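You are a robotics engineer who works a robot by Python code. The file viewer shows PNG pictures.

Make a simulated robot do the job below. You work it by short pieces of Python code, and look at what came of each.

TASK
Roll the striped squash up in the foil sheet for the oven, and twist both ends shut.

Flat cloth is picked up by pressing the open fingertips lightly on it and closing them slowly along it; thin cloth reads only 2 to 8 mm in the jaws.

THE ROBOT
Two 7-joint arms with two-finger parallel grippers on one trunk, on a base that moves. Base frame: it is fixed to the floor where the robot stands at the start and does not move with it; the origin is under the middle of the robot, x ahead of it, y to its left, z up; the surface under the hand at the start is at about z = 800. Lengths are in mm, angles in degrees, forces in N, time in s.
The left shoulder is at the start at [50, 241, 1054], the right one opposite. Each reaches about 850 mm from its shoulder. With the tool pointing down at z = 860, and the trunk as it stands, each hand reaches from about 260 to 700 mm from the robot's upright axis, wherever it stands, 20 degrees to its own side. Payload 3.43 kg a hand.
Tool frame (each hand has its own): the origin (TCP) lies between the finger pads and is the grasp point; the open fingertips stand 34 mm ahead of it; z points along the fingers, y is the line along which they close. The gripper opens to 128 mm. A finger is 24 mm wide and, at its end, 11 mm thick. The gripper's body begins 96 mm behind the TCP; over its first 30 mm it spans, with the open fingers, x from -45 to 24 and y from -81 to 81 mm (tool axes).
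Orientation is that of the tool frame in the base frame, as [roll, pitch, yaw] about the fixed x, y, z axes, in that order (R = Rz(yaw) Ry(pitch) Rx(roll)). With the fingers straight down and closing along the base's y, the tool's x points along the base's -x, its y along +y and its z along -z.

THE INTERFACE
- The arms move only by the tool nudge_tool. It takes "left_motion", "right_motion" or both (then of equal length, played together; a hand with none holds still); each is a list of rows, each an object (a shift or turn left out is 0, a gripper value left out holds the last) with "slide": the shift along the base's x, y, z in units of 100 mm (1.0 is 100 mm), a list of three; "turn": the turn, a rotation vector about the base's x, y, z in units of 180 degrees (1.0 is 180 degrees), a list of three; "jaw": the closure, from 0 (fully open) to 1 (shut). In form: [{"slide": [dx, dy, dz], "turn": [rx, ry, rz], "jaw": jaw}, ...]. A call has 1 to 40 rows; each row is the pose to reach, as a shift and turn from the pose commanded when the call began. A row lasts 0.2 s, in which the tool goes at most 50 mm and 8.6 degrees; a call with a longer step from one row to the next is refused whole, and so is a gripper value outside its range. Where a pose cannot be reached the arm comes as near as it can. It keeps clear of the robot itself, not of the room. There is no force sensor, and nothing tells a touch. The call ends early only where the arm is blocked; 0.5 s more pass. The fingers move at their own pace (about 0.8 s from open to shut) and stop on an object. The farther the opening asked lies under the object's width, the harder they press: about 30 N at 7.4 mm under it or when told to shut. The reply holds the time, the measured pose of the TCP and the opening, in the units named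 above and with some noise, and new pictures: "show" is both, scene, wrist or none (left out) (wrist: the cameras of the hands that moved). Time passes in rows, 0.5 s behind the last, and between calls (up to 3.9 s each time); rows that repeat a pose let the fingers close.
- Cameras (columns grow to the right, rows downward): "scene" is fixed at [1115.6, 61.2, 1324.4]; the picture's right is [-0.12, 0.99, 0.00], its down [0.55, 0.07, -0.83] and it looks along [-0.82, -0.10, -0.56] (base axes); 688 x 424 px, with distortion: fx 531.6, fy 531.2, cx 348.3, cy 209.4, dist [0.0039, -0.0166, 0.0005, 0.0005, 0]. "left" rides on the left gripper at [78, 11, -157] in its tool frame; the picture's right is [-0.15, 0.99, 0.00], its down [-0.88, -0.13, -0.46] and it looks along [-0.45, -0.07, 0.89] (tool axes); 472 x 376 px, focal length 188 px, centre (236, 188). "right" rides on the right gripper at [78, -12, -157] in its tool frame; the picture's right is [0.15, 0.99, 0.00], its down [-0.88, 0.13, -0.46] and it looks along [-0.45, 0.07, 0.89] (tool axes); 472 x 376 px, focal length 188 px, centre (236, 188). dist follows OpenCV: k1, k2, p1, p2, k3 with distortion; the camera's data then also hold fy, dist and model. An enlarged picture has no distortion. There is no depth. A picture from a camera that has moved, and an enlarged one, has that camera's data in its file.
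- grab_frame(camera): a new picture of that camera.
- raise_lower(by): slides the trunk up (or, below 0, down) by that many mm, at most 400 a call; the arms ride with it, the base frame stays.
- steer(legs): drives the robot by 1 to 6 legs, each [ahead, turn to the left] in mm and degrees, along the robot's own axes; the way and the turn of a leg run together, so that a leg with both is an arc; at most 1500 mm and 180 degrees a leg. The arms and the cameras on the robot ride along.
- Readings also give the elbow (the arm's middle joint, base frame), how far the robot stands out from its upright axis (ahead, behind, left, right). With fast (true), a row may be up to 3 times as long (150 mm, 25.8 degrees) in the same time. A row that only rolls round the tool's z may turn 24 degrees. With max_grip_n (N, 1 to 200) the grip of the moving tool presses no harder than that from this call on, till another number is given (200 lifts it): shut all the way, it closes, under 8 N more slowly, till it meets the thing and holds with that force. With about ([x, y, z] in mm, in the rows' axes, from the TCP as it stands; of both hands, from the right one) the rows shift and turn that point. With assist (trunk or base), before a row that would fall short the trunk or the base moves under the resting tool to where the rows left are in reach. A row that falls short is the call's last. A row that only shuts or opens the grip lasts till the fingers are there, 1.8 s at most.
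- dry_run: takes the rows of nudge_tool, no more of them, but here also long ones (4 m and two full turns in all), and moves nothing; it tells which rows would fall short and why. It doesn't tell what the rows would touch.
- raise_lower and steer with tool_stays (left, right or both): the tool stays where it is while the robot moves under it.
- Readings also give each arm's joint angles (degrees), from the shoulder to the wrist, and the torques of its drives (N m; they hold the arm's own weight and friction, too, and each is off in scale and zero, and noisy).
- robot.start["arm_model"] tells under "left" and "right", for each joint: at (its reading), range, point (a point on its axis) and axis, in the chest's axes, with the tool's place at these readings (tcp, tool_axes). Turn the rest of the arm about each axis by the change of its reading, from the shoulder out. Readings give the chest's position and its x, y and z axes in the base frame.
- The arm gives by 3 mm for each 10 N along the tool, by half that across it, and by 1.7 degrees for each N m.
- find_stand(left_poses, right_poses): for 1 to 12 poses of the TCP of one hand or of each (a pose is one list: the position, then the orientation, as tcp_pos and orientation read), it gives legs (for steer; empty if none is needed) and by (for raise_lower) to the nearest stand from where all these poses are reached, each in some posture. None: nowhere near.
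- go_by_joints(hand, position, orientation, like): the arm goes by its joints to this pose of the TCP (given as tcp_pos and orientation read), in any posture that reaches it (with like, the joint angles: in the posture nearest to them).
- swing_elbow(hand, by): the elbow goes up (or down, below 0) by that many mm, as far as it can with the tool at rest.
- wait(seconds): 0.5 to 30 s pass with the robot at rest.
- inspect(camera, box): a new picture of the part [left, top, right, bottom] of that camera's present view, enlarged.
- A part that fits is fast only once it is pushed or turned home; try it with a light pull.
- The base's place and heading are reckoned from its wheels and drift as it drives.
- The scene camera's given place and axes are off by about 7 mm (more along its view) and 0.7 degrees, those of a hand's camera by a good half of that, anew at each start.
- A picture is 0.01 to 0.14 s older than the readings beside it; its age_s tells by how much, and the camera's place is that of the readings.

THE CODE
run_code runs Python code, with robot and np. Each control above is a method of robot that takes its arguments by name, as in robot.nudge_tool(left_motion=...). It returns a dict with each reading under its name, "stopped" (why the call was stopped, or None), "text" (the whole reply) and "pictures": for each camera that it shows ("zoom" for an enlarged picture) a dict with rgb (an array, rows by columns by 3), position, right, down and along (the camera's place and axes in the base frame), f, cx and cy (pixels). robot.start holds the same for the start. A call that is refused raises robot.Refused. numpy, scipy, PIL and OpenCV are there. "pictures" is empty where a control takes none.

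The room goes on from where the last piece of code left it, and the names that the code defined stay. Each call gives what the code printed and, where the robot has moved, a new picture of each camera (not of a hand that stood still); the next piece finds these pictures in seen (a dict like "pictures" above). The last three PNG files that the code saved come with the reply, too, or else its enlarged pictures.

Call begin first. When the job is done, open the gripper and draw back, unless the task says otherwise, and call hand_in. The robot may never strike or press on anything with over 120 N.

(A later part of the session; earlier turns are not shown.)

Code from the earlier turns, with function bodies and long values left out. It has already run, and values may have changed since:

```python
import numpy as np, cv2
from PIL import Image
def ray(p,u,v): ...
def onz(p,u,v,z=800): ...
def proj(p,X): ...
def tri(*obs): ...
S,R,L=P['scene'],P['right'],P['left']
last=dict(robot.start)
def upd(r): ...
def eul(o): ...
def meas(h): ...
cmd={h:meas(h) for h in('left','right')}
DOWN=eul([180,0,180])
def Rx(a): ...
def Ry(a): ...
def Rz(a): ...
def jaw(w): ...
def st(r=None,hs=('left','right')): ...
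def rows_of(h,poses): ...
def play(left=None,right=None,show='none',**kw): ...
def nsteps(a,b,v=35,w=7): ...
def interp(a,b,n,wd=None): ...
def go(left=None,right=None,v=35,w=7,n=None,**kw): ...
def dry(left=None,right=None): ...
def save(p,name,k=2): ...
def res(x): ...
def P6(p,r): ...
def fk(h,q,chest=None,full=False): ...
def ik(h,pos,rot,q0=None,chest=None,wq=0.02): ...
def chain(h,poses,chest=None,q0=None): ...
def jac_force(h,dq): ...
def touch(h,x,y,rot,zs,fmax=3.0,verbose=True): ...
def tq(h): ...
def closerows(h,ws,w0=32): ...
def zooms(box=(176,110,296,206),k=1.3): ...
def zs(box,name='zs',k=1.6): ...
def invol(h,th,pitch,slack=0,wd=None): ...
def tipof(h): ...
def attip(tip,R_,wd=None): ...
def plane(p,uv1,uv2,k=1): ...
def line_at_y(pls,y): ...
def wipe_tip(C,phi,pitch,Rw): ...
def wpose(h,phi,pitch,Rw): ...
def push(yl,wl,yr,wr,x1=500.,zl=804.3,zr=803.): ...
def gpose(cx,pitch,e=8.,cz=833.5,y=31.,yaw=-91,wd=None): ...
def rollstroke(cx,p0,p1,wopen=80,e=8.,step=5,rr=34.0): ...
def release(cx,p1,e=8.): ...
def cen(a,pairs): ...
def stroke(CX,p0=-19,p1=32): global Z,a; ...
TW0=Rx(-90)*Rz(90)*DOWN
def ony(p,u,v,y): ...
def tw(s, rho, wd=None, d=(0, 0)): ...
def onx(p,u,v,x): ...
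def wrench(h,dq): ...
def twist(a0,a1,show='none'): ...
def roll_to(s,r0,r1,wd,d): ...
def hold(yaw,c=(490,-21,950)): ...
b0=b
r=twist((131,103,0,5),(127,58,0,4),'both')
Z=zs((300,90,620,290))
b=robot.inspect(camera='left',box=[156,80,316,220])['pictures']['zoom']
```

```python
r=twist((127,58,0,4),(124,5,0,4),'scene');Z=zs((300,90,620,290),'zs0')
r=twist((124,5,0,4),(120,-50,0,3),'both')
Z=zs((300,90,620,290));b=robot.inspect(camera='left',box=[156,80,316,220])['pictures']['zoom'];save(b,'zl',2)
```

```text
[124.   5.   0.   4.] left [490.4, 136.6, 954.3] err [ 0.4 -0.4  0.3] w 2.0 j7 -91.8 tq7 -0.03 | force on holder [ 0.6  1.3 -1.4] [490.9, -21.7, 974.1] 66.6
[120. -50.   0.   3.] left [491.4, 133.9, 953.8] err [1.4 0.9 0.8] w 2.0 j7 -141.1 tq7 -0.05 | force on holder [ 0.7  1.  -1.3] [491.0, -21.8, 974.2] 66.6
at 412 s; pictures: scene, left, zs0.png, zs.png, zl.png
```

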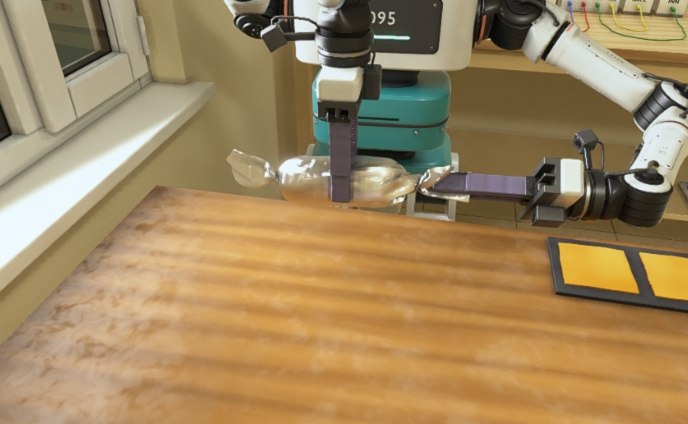

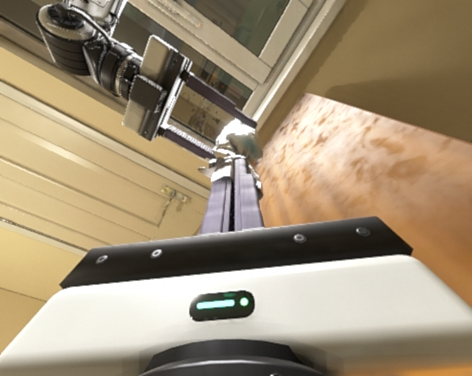

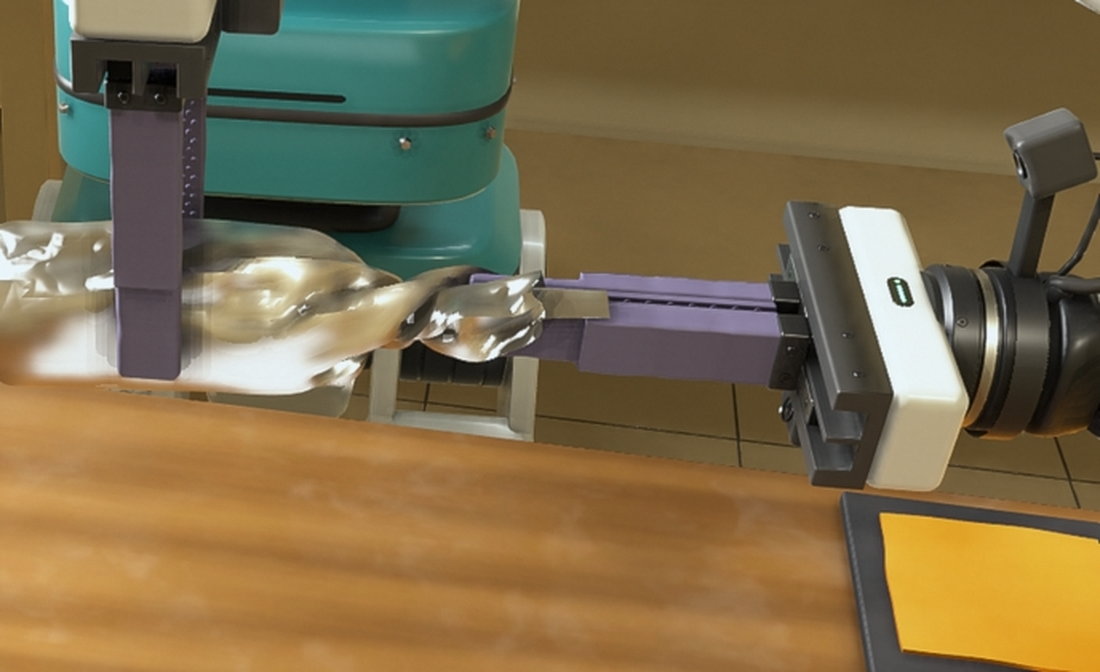

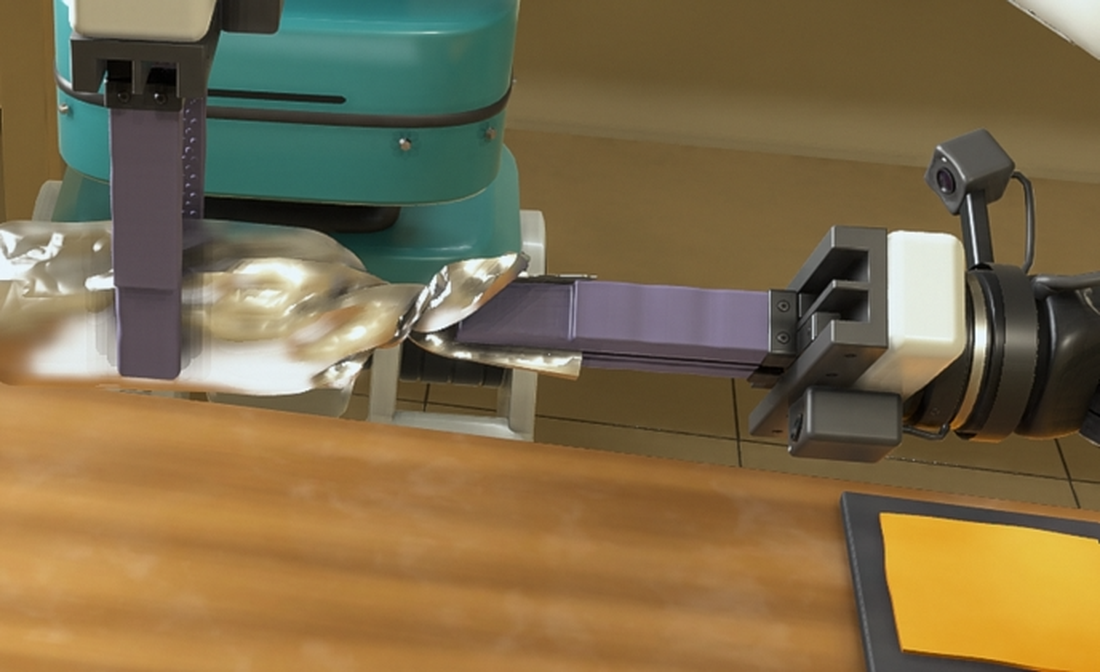

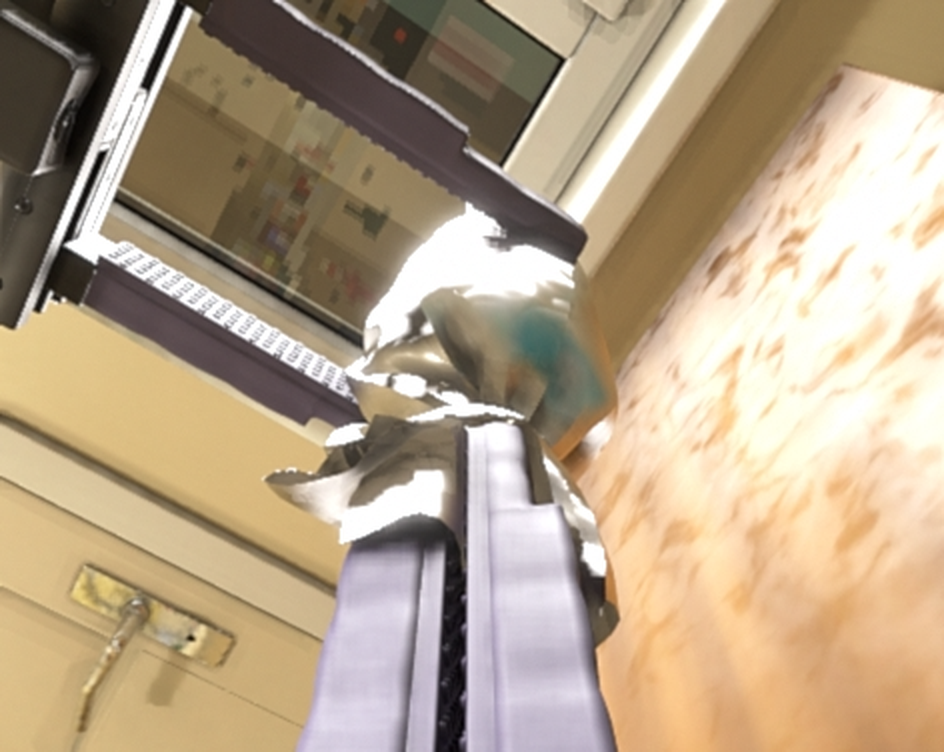

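```python
r=play(left=[tw(120,-50,w_,(0,3)) for w_ in(8,9,9)])
r=go(left=tw(135,-46,9,(0,3)),v=5,w=2)
r=go(left=tw(200,-46,9,(0,3)),v=10)
r=roll_to(200,-46,42,90,(0,3));r=roll_to(200,42,130,90,(0,3))
r=go(left=tw(200,130,90,(0,3)),show='both');st(r);print(last['left_elbow'])
Z=zs((290,130,510,266));b=robot.inspect(camera='left',box=[186,90,306,190])['pictures']['zoom'];save(b,'zl',2)
```

```text
left t 419.1 [490.3, 211.8, 954.1] [89.8, 40.0, -0.3] w 90.4 err [ 0.3 -1.2  1.1] 
   q [69.8, 66.9, -85.2, 84.5, -1.8, 72.7, 24.7] tq [11.49, 2.26, 7.16, 0.81, 1.02, 0.26, -0.11]
right t 419.1 [490.9, -21.8, 974.2] [179.9, 0.1, -89.9] w 66.6 err [ 0.9 -0.8 -0.8] 
   q [135.8, 3.9, -129.7, 83.0, -36.6, 71.3, 142.6] tq [13.19, 1.96, 4.53, -4.67, -0.09, -0.08, 0.02]
[209.6, 519.4, 1029.0]
at 419 s; pictures: scene, left, zs.png, zl.png
```

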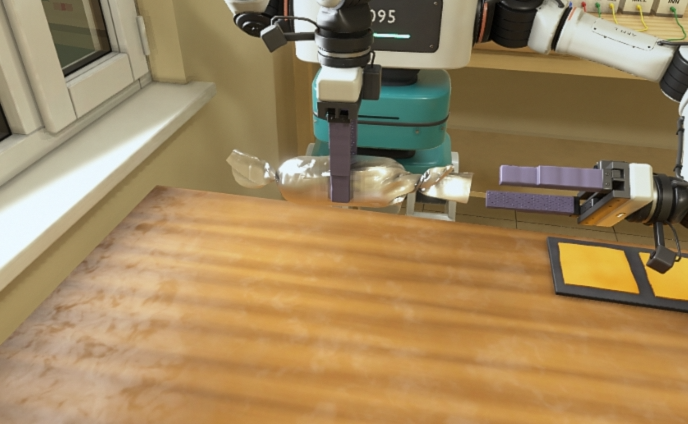

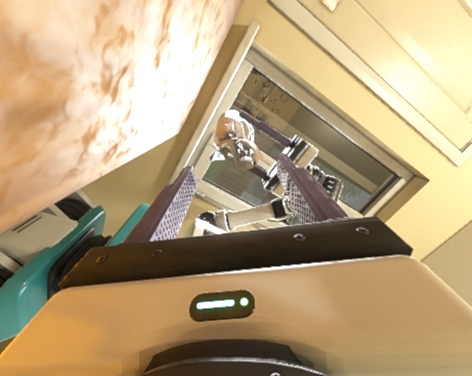

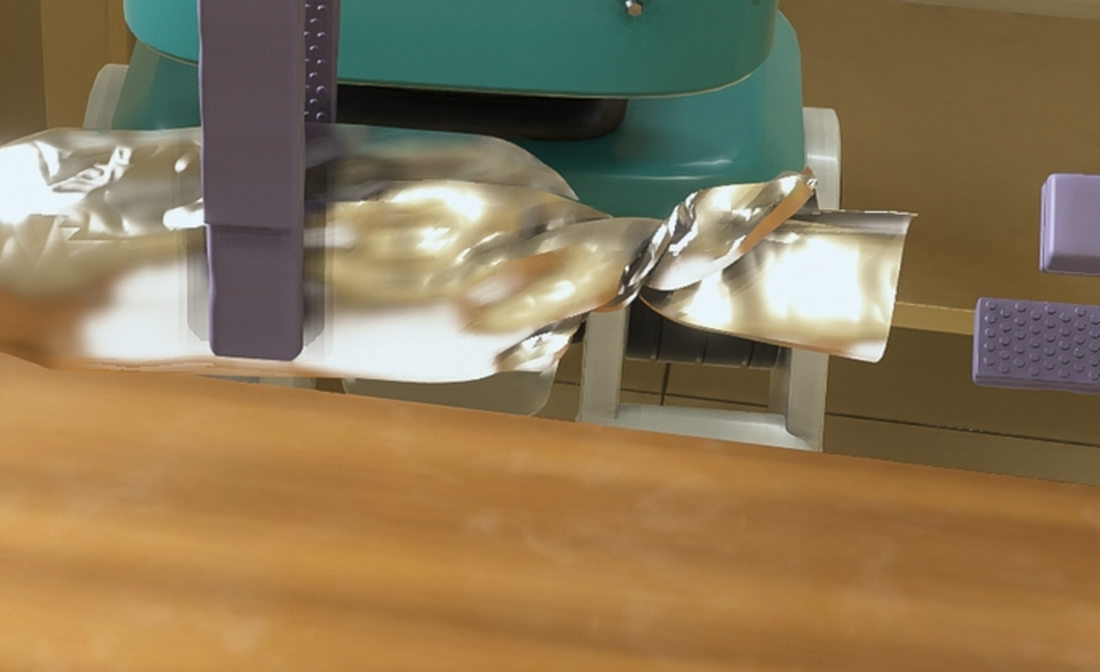

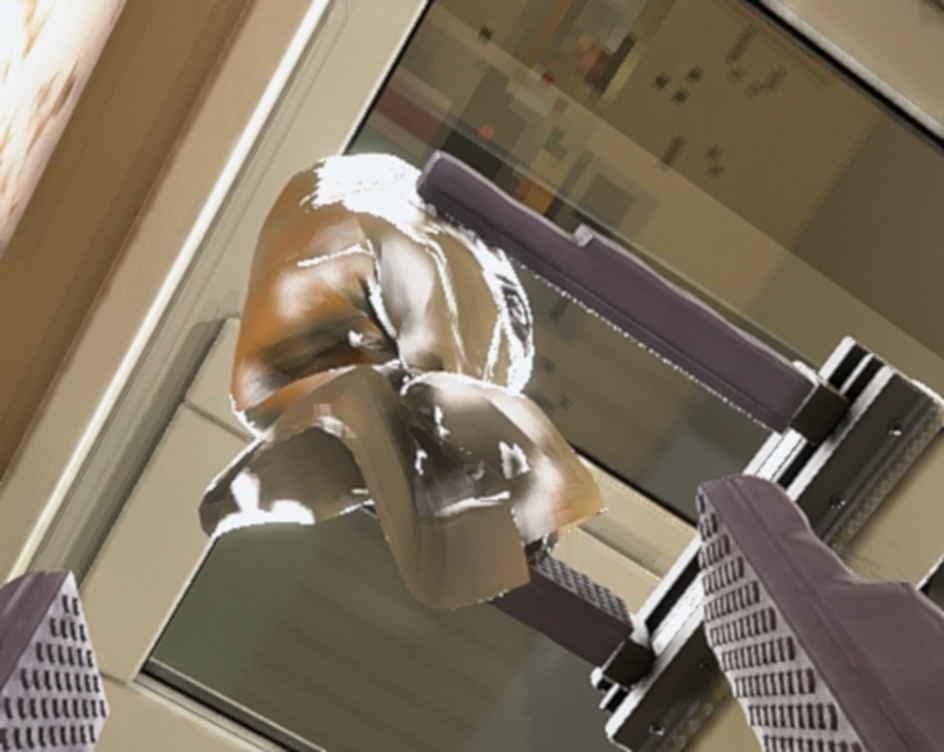

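```python
r=go(left=tw(125,130,90,(0,4)),v=20)
TR0=tq('right')
r=play(left=[tw(125,130,w_,(0,4)) for w_ in(74,60,48,37,28,19,11,5,0,0)],max_grip_n=20);st(r,['left'])
r=twist((125,130,0,4),(124,85,0,4))
r=twist((124,85,0,4),(122,40,0,4),'scene');Z=zs((290,130,510,266),'zs0')
r=twist((122,40,0,4),(121,0,0,3))
r=twist((121,0,0,3),(120,-35,0,3),'both')
Z=zs((290,130,510,266));b=robot.inspect(camera='left',box=[166,100,306,220])['pictures']['zoom'];save(b,'zl',2)
```

```text
left t 426.1 [490.1, 138.5, 955.2] [89.7, 39.8, -0.3] w 2.5 err [0.1 0.5 1.2] 
   q [69.1, 62.1, -84.1, 92.3, -3.1, 60.3, 25.6] tq [11.95, 1.48, 6.95, 1.3, 1.05, 0.17, -0.12]
[124.  85.   0.   4.] left [490.0, 136.2, 955.2] err [ 0.  -0.8  1.2] w 2.4 j7 -15.5 tq7 -0.15 | force on holder [ 0.1  0.6 -0.1] [490.9, -21.8, 974.2] 66.6
[122.  40.   0.   4.] left [490.3, 136.4, 954.9] err [0.3 1.4 0.9] w 2.4 j7 -56.7 tq7 -0.14 | force on holder [-0.1  0.6  0.2] [490.9, -21.7, 974.3] 66.6
[121.   0.   0.   3.] left [491.1, 134.5, 953.5] err [1.1 0.5 0.5] w 2.4 j7 -93.0 tq7 -0.11 | force on holder [ 0.2  0.8 -0.4] [490.9, -21.7, 974.2] 66.6
[120. -35.   0.   3.] left [491.8, 133.3, 953.6] err [1.8 0.3 0.6] w 2.4 j7 -123.6 tq7 -0.09 | force on holder [-0.   0.3  0.1] [491.0, -21.9, 974.2] 66.6
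at 432 s; pictures: scene, left, zs0.png, zs.png, zl.png
```

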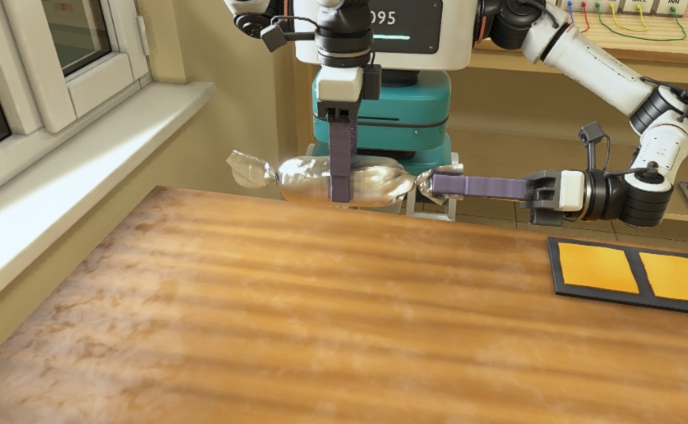

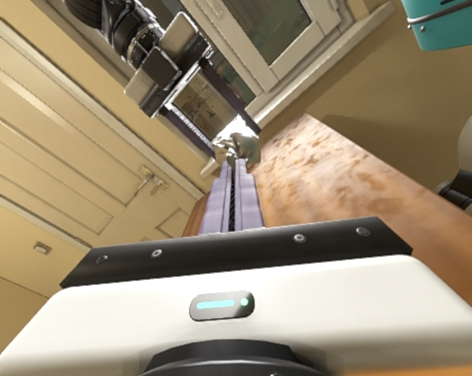

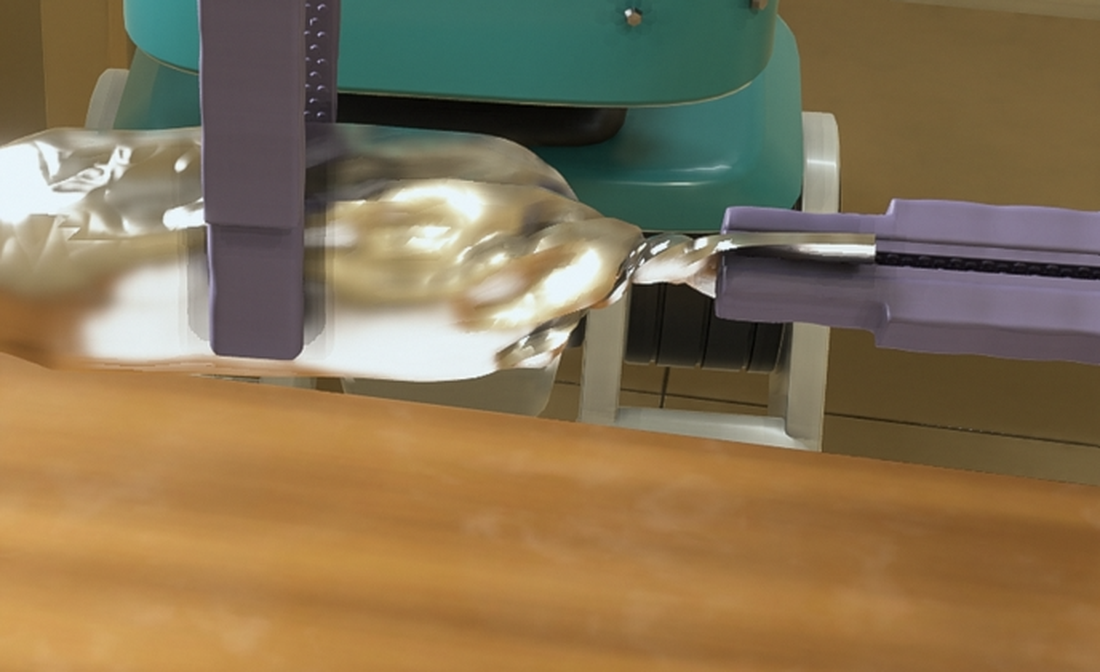

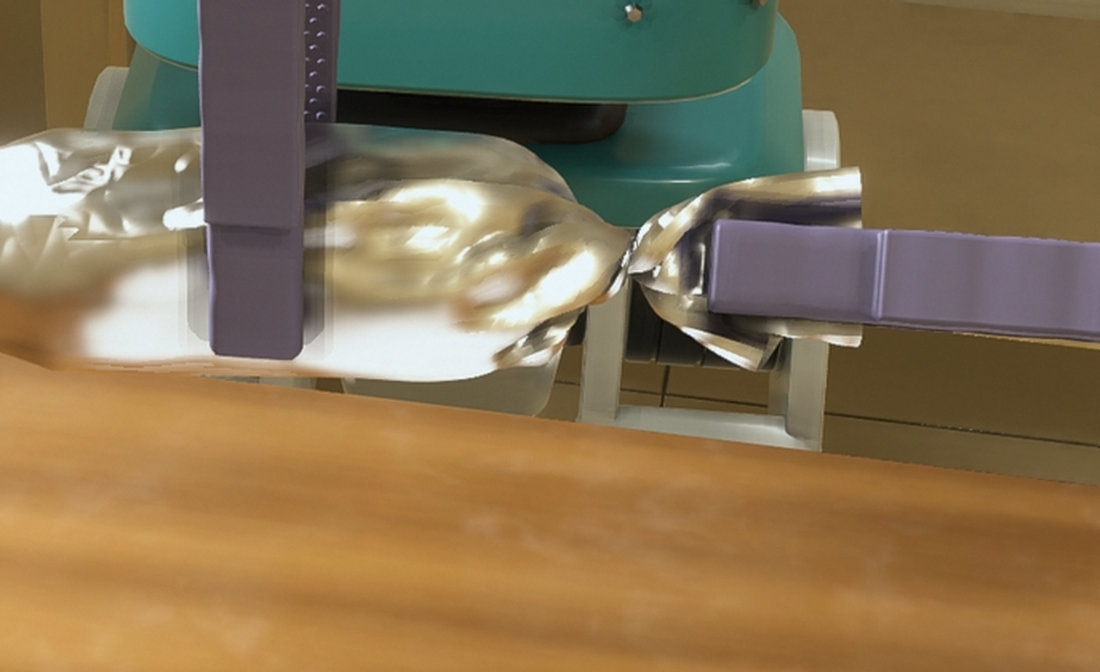

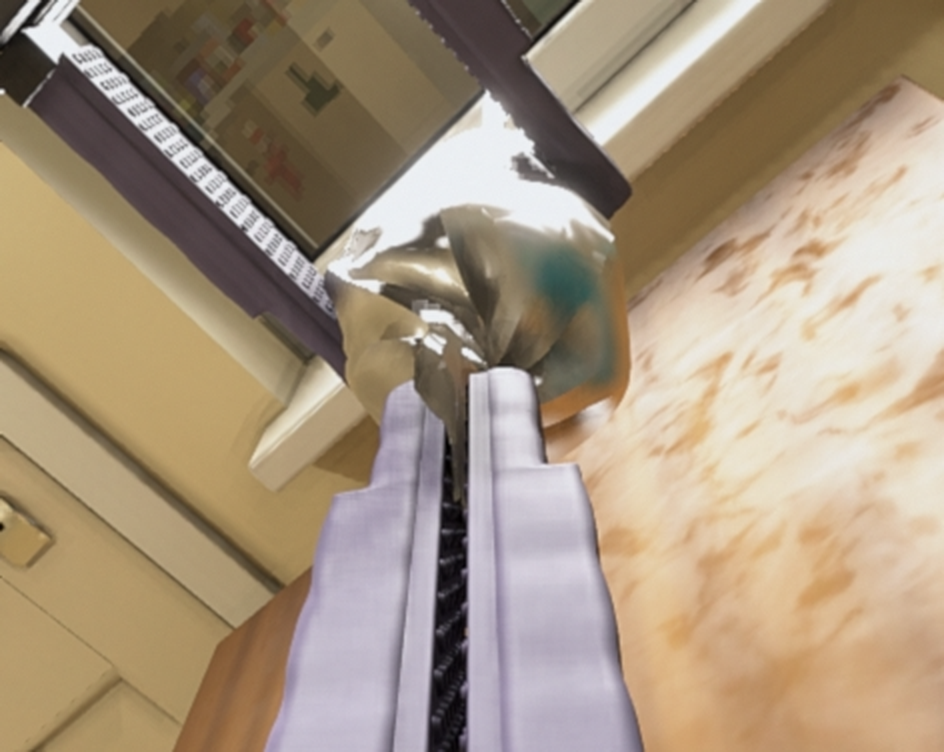

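```python
r=play(left=[tw(120,-35,w_,(0,3)) for w_ in(9,15,15)])
r=go(left=tw(135,-34,15,(0,3)),v=6,w=2)
r=go(left=tw(215,-34,15,(0,3)),v=14,show='scene');Z=zs((210,110,500,288),'zs0')
print(last['left_elbow'],last['left_joint angles'])
# look pose: from the robot's side, low, camera looking forward at the parcel
LOOK=Rz(-35)*Ry(-100)*DOWN
q=chain('left',[([400,250,900],Rz(35)*Ry(-70)*TW0),([400,170,890],Rz(35)*Ry(-90)*TW0)])
dry(left=[([420,250,910],Rz(20)*Ry(-60)*TW0),([410,150,900],Rz(35)*Ry(-80)*TW0)])
```

```text
[193.4, 511.6, 975.4] [44.6, 63.3, -48.4, 82.8, -17.9, 77.3, -127.0]
left [400 250 900] q [ 124.8  118.5 -147.   126.1  -20.    36.7 -172. ] err 12.8 elbow [-25.1 519.8 981.7]
left [400 170 890] q [ 120.2  106.4 -147.   140.9  -36.5   11.9 -172. ] err 42.8 elbow [  20.8  542.6 1021.1]
every row is in reach
at 441 s; pictures: scene, left, zs0.png
```

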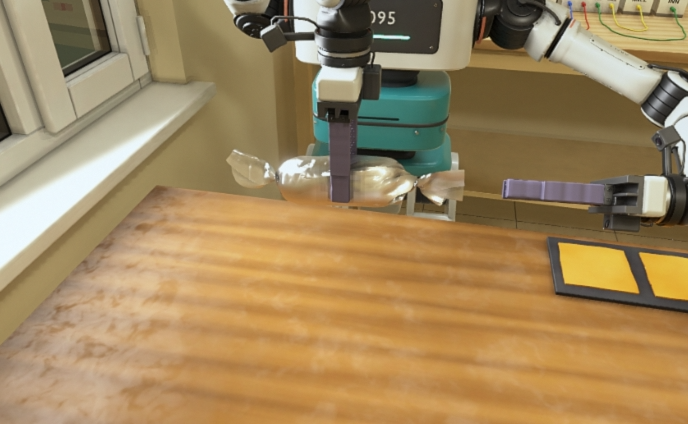

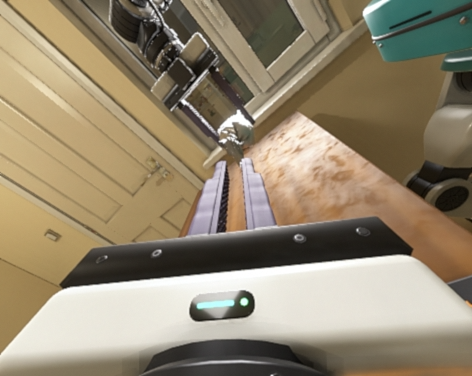

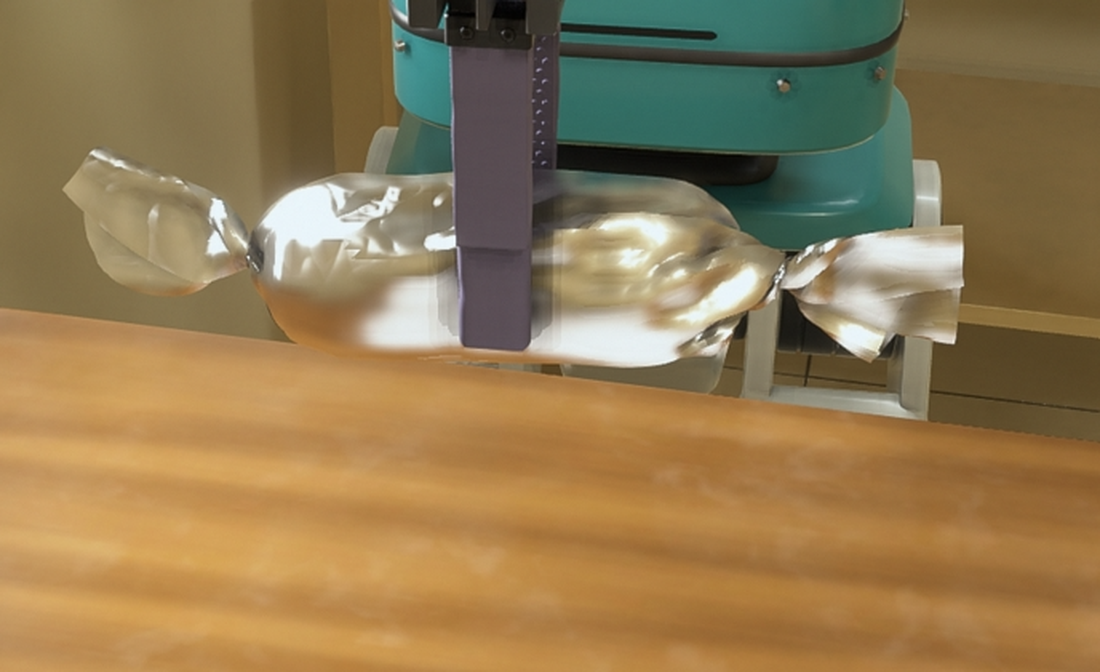

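```python
r=go(left=tw(235,-34,128,(0,3)),v=20)
r=roll_to(235,-34,73,128,(0,3));r=roll_to(235,73,180,128,(0,3));st(r,['left']);print(last['left_elbow'])
d=dry(right=[hold(-225,(490,-21,1000)),hold(-180,(480,-21,1030))])
r=go(right=hold(-180,(480,-21,1030)),w=7,v=15);st(r,['right']);print(last['right_elbow'])
r=go(left=tw(30,180,128,(0,-20)),v=25,show='both');st(r,['left'])
pl_=r['pictures']['left'];u,v=proj(pl_,[480,-21,1030])[0];print(u,v)
b=robot.inspect(camera='left',box=[max(0,int(u-130)),max(0,int(v-80)),int(u+130),int(v+80)])['pictures']['zoom'];save(b,'zl',2.4)
```

```text
left t 444.7 [488.2, 248.1, 954.9] [-122.5, 89.5, 147.7] w 127.7 err [-1.8  0.1  1.9] 
   q [70.9, 68.8, -85.7, 80.3, -1.8, 78.5, 75.6] tq [10.69, 3.01, 7.23, 0.84, 1.19, 0.22, -0.1]
[202.9, 522.8, 1031.3]
every row is in reach
right t 447.8 [479.9, -21.8, 1053.9] [-179.9, 0.3, 0.0] w 66.7 err [-0.1 -0.8 -1.1] 
   q [130.9, 9.5, -109.1, 75.7, -48.3, 91.3, 59.7] tq [13.1, 1.69, 5.77, -3.69, -0.12, -0.18, 0.06]
[316.3, -272.2, 1270.6]
left t 450.3 [490.1, 42.1, 930.5] [82.7, 89.9, -7.2] w 127.7 err [ 0.1 -0.9  0.5] 
   q [68.6, 51.7, -86.8, 96.1, -2.8, 45.9, 72.9] tq [13.35, 1.83, 6.73, 2.08, 0.82, 0.16, -0.08]
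239.78223904148598 227.05042094319495
at 450 s; pictures: scene, right, left, zl.png
```

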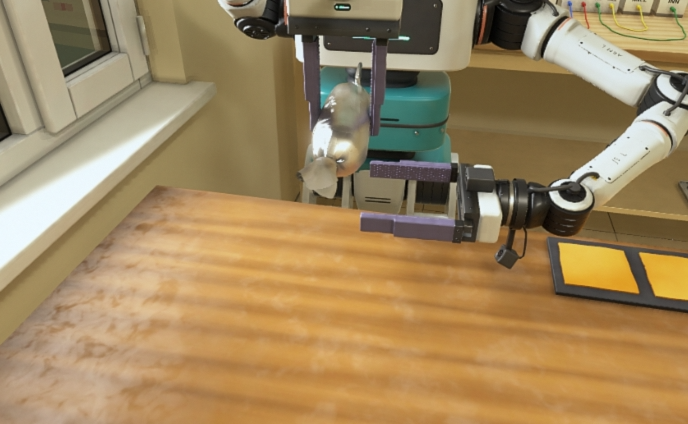

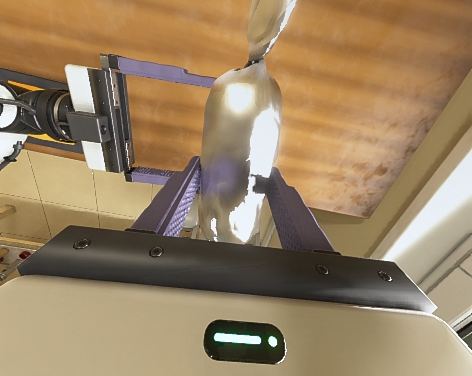

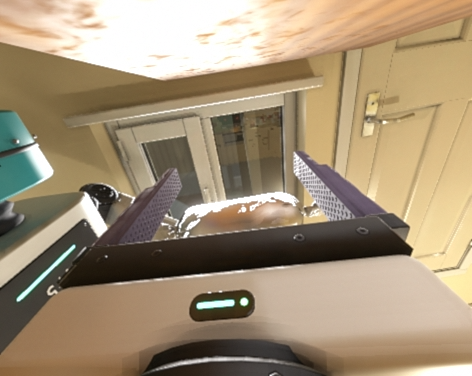

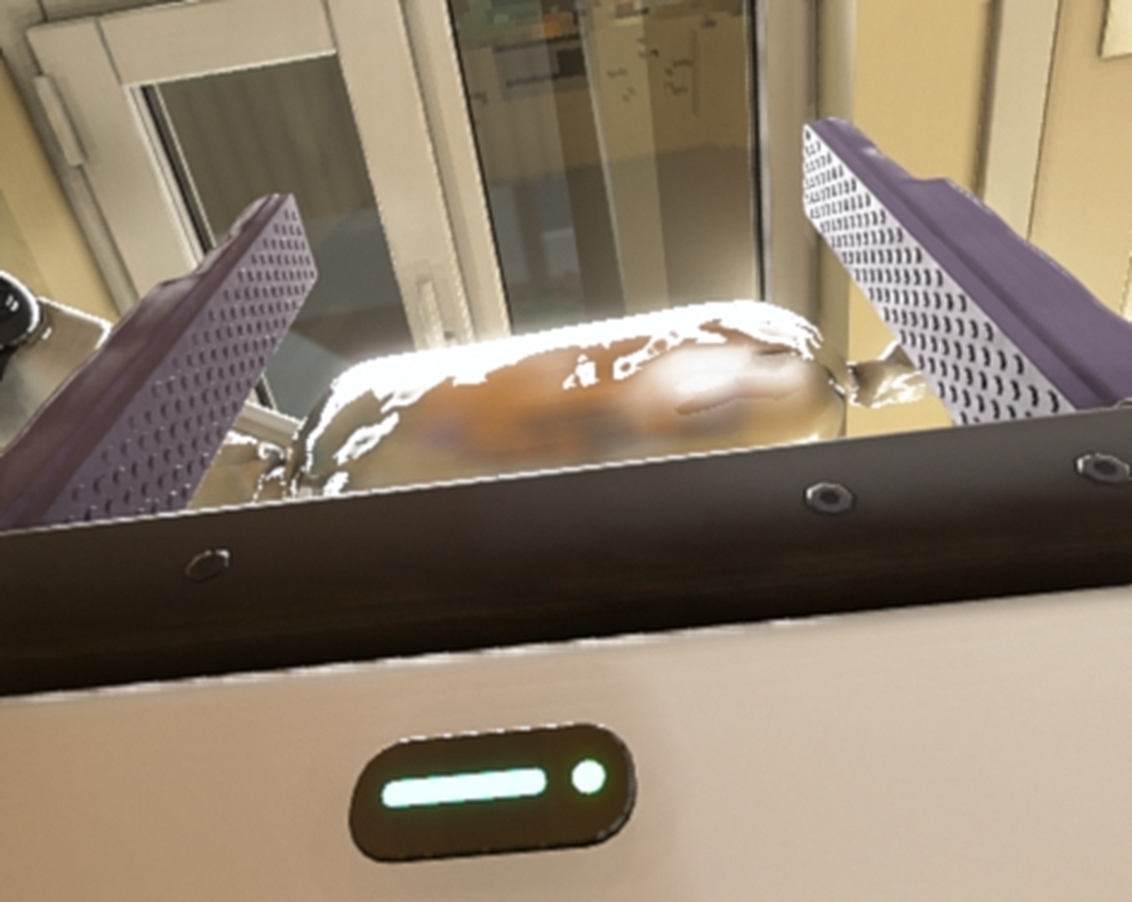

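```python
r=go(left=tw(250,180,128,(0,0)),v=35)
r=go(right=hold(-90,(500,-10,1000)),w=7,v=15)
r=go(right=gpose(510,25,9,cz=985,y=0,yaw=-90),w=5,v=15,show='both');st(r,['right']);print(last['right_elbow'])
u,v=proj(r['pictures']['scene'],[510,0,985])[0]
Z=zs((int(u-140),int(v-85),int(u+140),int(v+85)))
```

```text
right t 457.4 [498.6, -1.5, 1006.7] [155.7, 0.3, 89.9] w 67.1 err [-0.8 -1.5 -1. ] 
   q [124.9, 13.1, -101.5, 98.5, -81.1, 79.9, -6.3] tq [12.43, 0.37, 6.9, -2.85, -0.93, -0.22, 0.1]
[330.6, -290.9, 1246.8]
at 458 s; pictures: scene, right, left, zs.png
```

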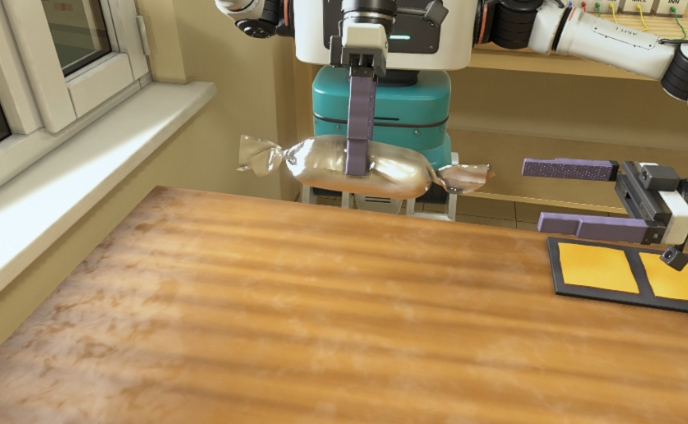

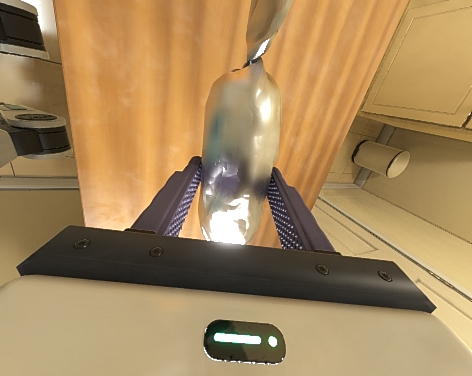

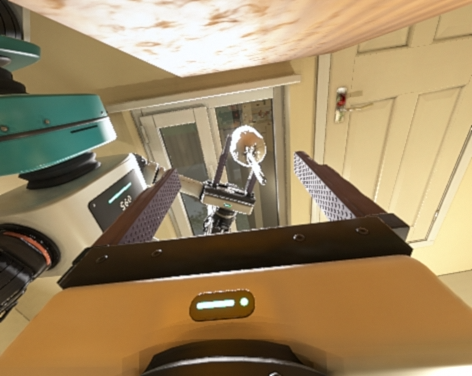

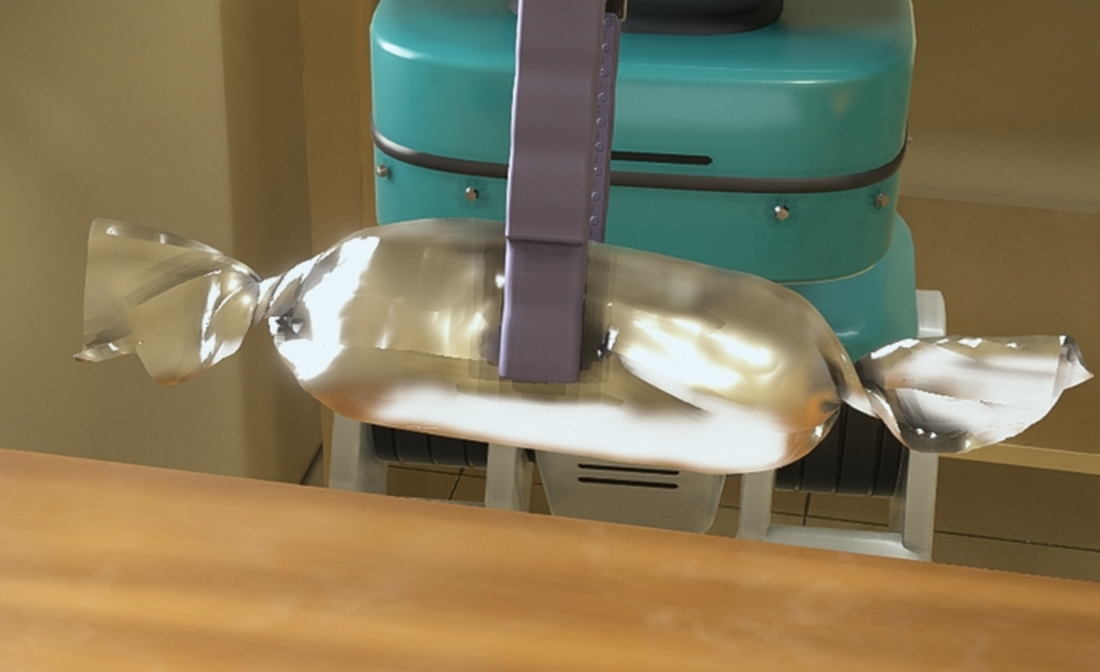

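```python
n1,n2=onx(Z,262/1.6,300/1.6,510),onx(Z,845/1.6,385/1.6,510);tilt=np.degrees(np.arctan2(n1[2]-n2[2],n2[1]-n1[1]));print(n1,n2,tilt)
tilt=3.5
def dpose(cz,e=9,wd=None,pitch=-18):
    R_=Rx(tilt)*Ry(-pitch)*Rz(-90)*DOWN
    return (np.array([510,0,cz])+(e-34)*R_.apply([0,0,1]),R_,wd)
r=go(left=tw(270,180,128,(-20,50)),v=30)
d=dry(right=[dpose(900),dpose(835)])
r=go(right=dpose(880),v=20,w=7)
r=go(right=dpose(846),v=10)
T0=None
for cz in[842,839,837,835.5,834,832.5,831]:
    r=go(right=dpose(cz))
    if T0 is None:T0=tq('right')
    F=jac_force('right',tq('right')-T0);print(cz,meas('right')[0]-cmd['right'][0],F)
    if -F[2]>3.5 or r['stopped']:break
Z=zs((210,190,520,380))
```

```text
[510.  -98.3 993.5] [510.   96.9 974.6] 5.516489204989761
every row is in reach
842 [-0.2 -0.7 -0.8] [0. 0. 0.]
839 [-1.  -1.5  0.4] [0.1 0.7 0.3]
837 [-0.  -1.3 -0.2] [0.2 0.7 0.1]
835.5 [-1.  -1.3  0.8] [0.  0.4 0.3]
834 [-0.3 -1.   0.8] [ 0.   0.3 -0.8]
832.5 [-0.2 -1.   1.8] [ 0.3  0.7 -4.3]
at 467 s; pictures: scene, right, left, zs.png
```

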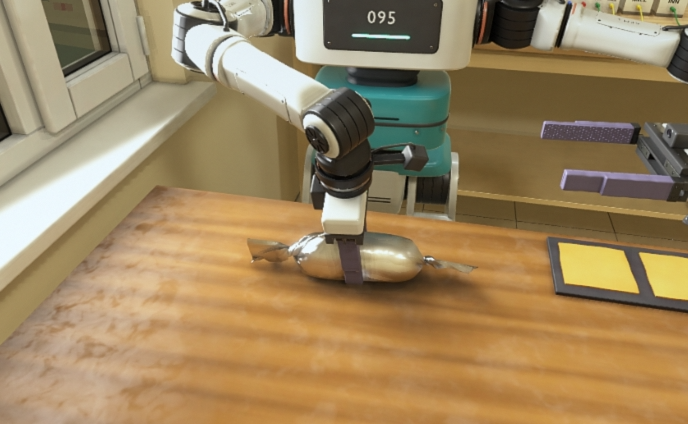

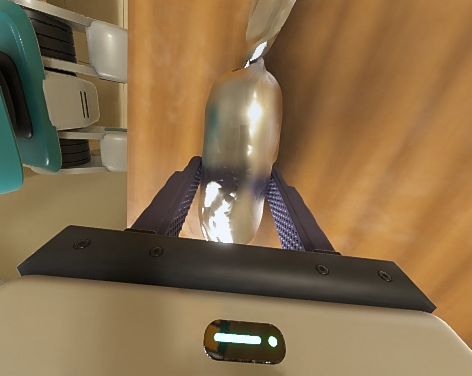

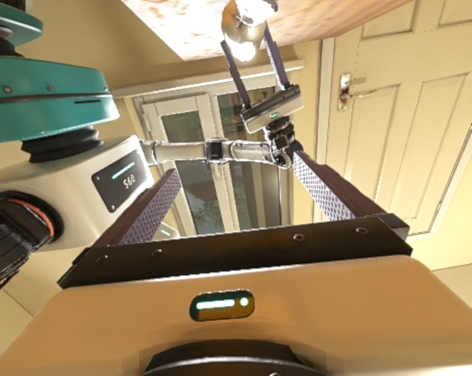

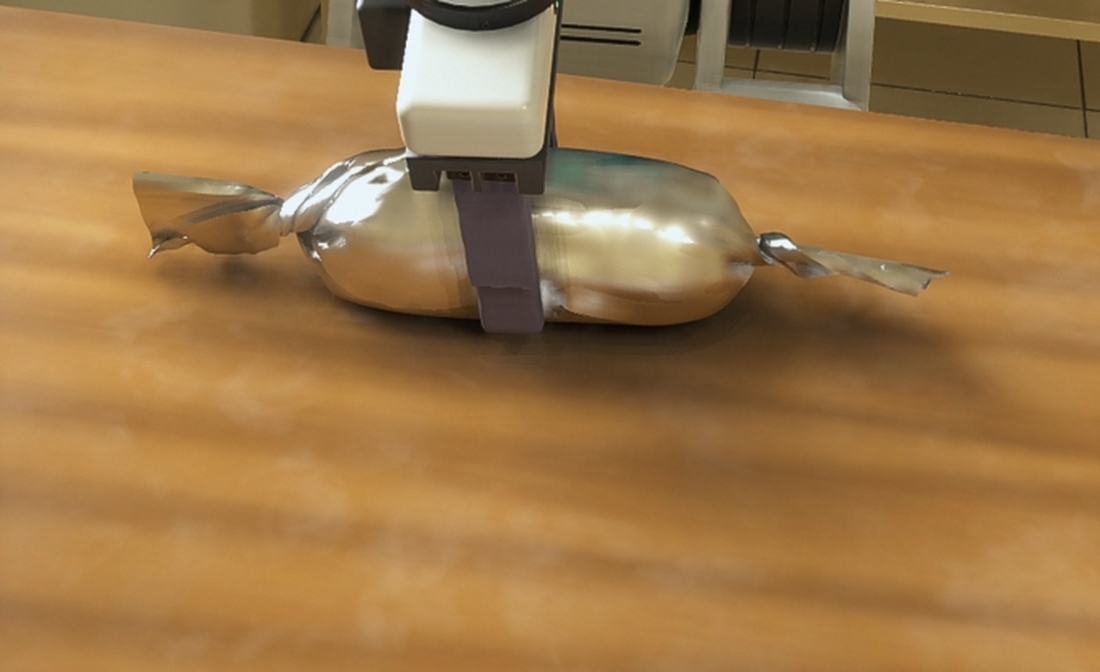

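```python
r=play(right=[dpose(833.5,wd=w_) for w_ in(66,71,76,82,88)])
r=go(right=dpose(833.5,e=-50,wd=88),v=14)
r=go(right=([480,-20,960],Rz(-70)*DOWN,128),v=25,w=7,show='both');st(r,['right']);print(last['right_elbow'])
Z=zs((210,190,520,380),'zs0');s0=r['pictures']['scene']
r=go(right=([440,-110,1020],Ry(-5)*DOWN),v=25,w=7,show='both');print(last['right_elbow'])
```

```text
right t 471.3 [480.0, -22.1, 959.6] [-179.9, 0.3, 109.9] w 127.5 err [ 0.  -2.1 -0.4] 
   q [113.9, 13.9, -98.9, 85.8, -66.8, 89.4, -39.9] tq [12.3, -0.77, 6.32, -1.79, 0.03, 0.0, -0.02]
[357.0, -297.3, 1192.5]
[320.6, -392.7, 1196.9]
at 474 s; pictures: scene, right, zs0.png
```

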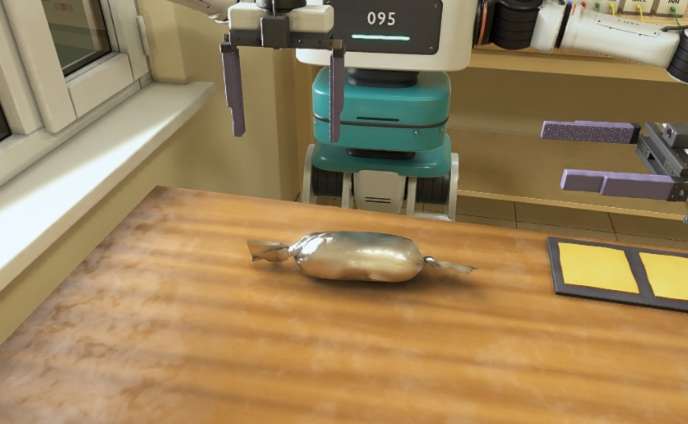

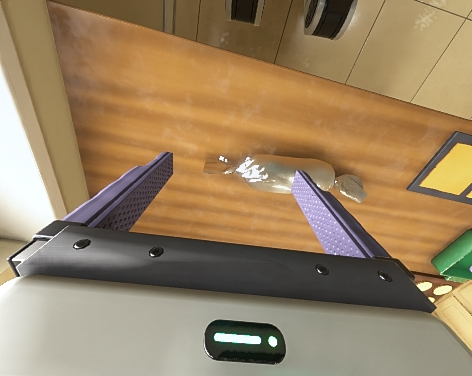

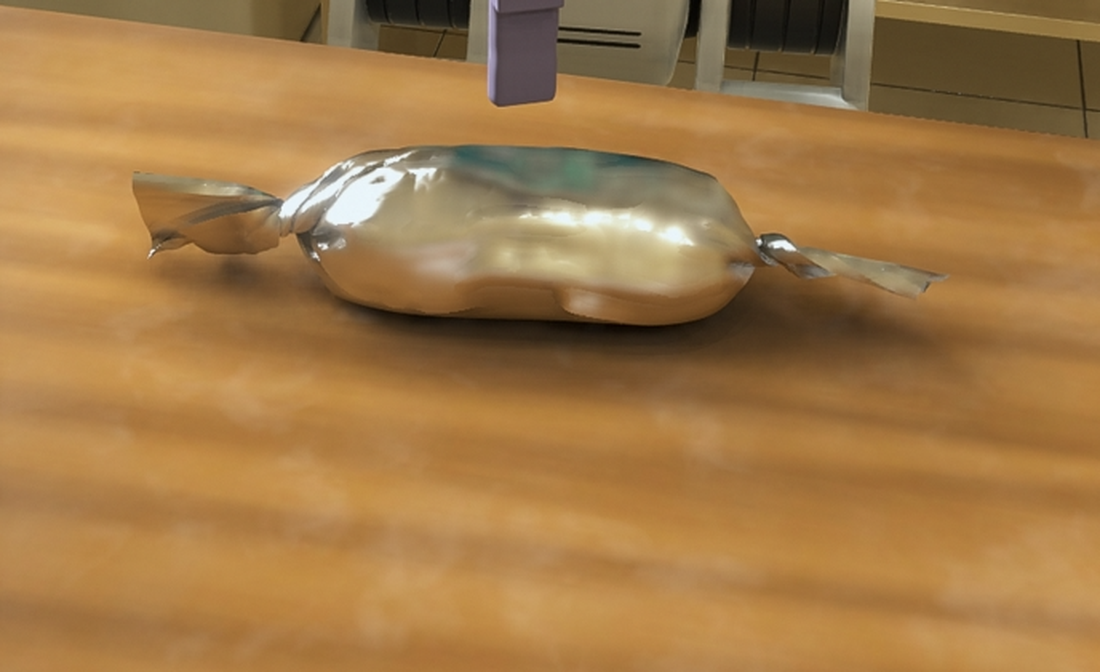

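```python
r=go(right=([480,-10,930],Ry(-28)*DOWN),v=25,w=7,show='wrist')
pr_=r['pictures']['right'];u,v=proj(pr_,[510,0,833])[0]
a=robot.inspect(camera='right',box=[int(u-130),max(0,int(v-70)),int(u+130),int(v+70)])['pictures']['zoom'];save(a,'zr',2.4)
r=go(right=([400,-120,1030],DOWN),left=tw(290,180,128,(-40,80)),v=25,w=7)
r=upd(robot.wait(seconds=3));st(r)
s1=robot.grab_frame(camera='scene')['pictures']['scene']
Image.fromarray(np.vstack([S['rgb'],s1['rgb']])).save('cmp.png')
Z=zs((230,205,500,310))
```

```text
left t 480.3 [450.5, 302.3, 1030.8] [104.2, 89.8, 14.2] w 127.7 err [ 0.5 -0.7  0.8] 
   q [76.2, 79.7, -81.3, 84.6, -1.6, 85.3, 84.7] tq [9.61, 2.37, 6.74, 0.57, 1.18, -0.01, -0.08]
right t 480.3 [399.2, -122.2, 1029.9] [179.8, 0.5, -179.9] w 127.5 err [-0.8 -2.2 -0.1] 
   q [116.8, 35.1, -84.8, 108.1, -62.6, 101.7, -103.1] tq [10.24, -2.06, 5.8, -1.83, -0.05, -0.07, 0.01]
at 480 s; pictures: scene, right, left, zr.png, cmp.png, zs.png
```

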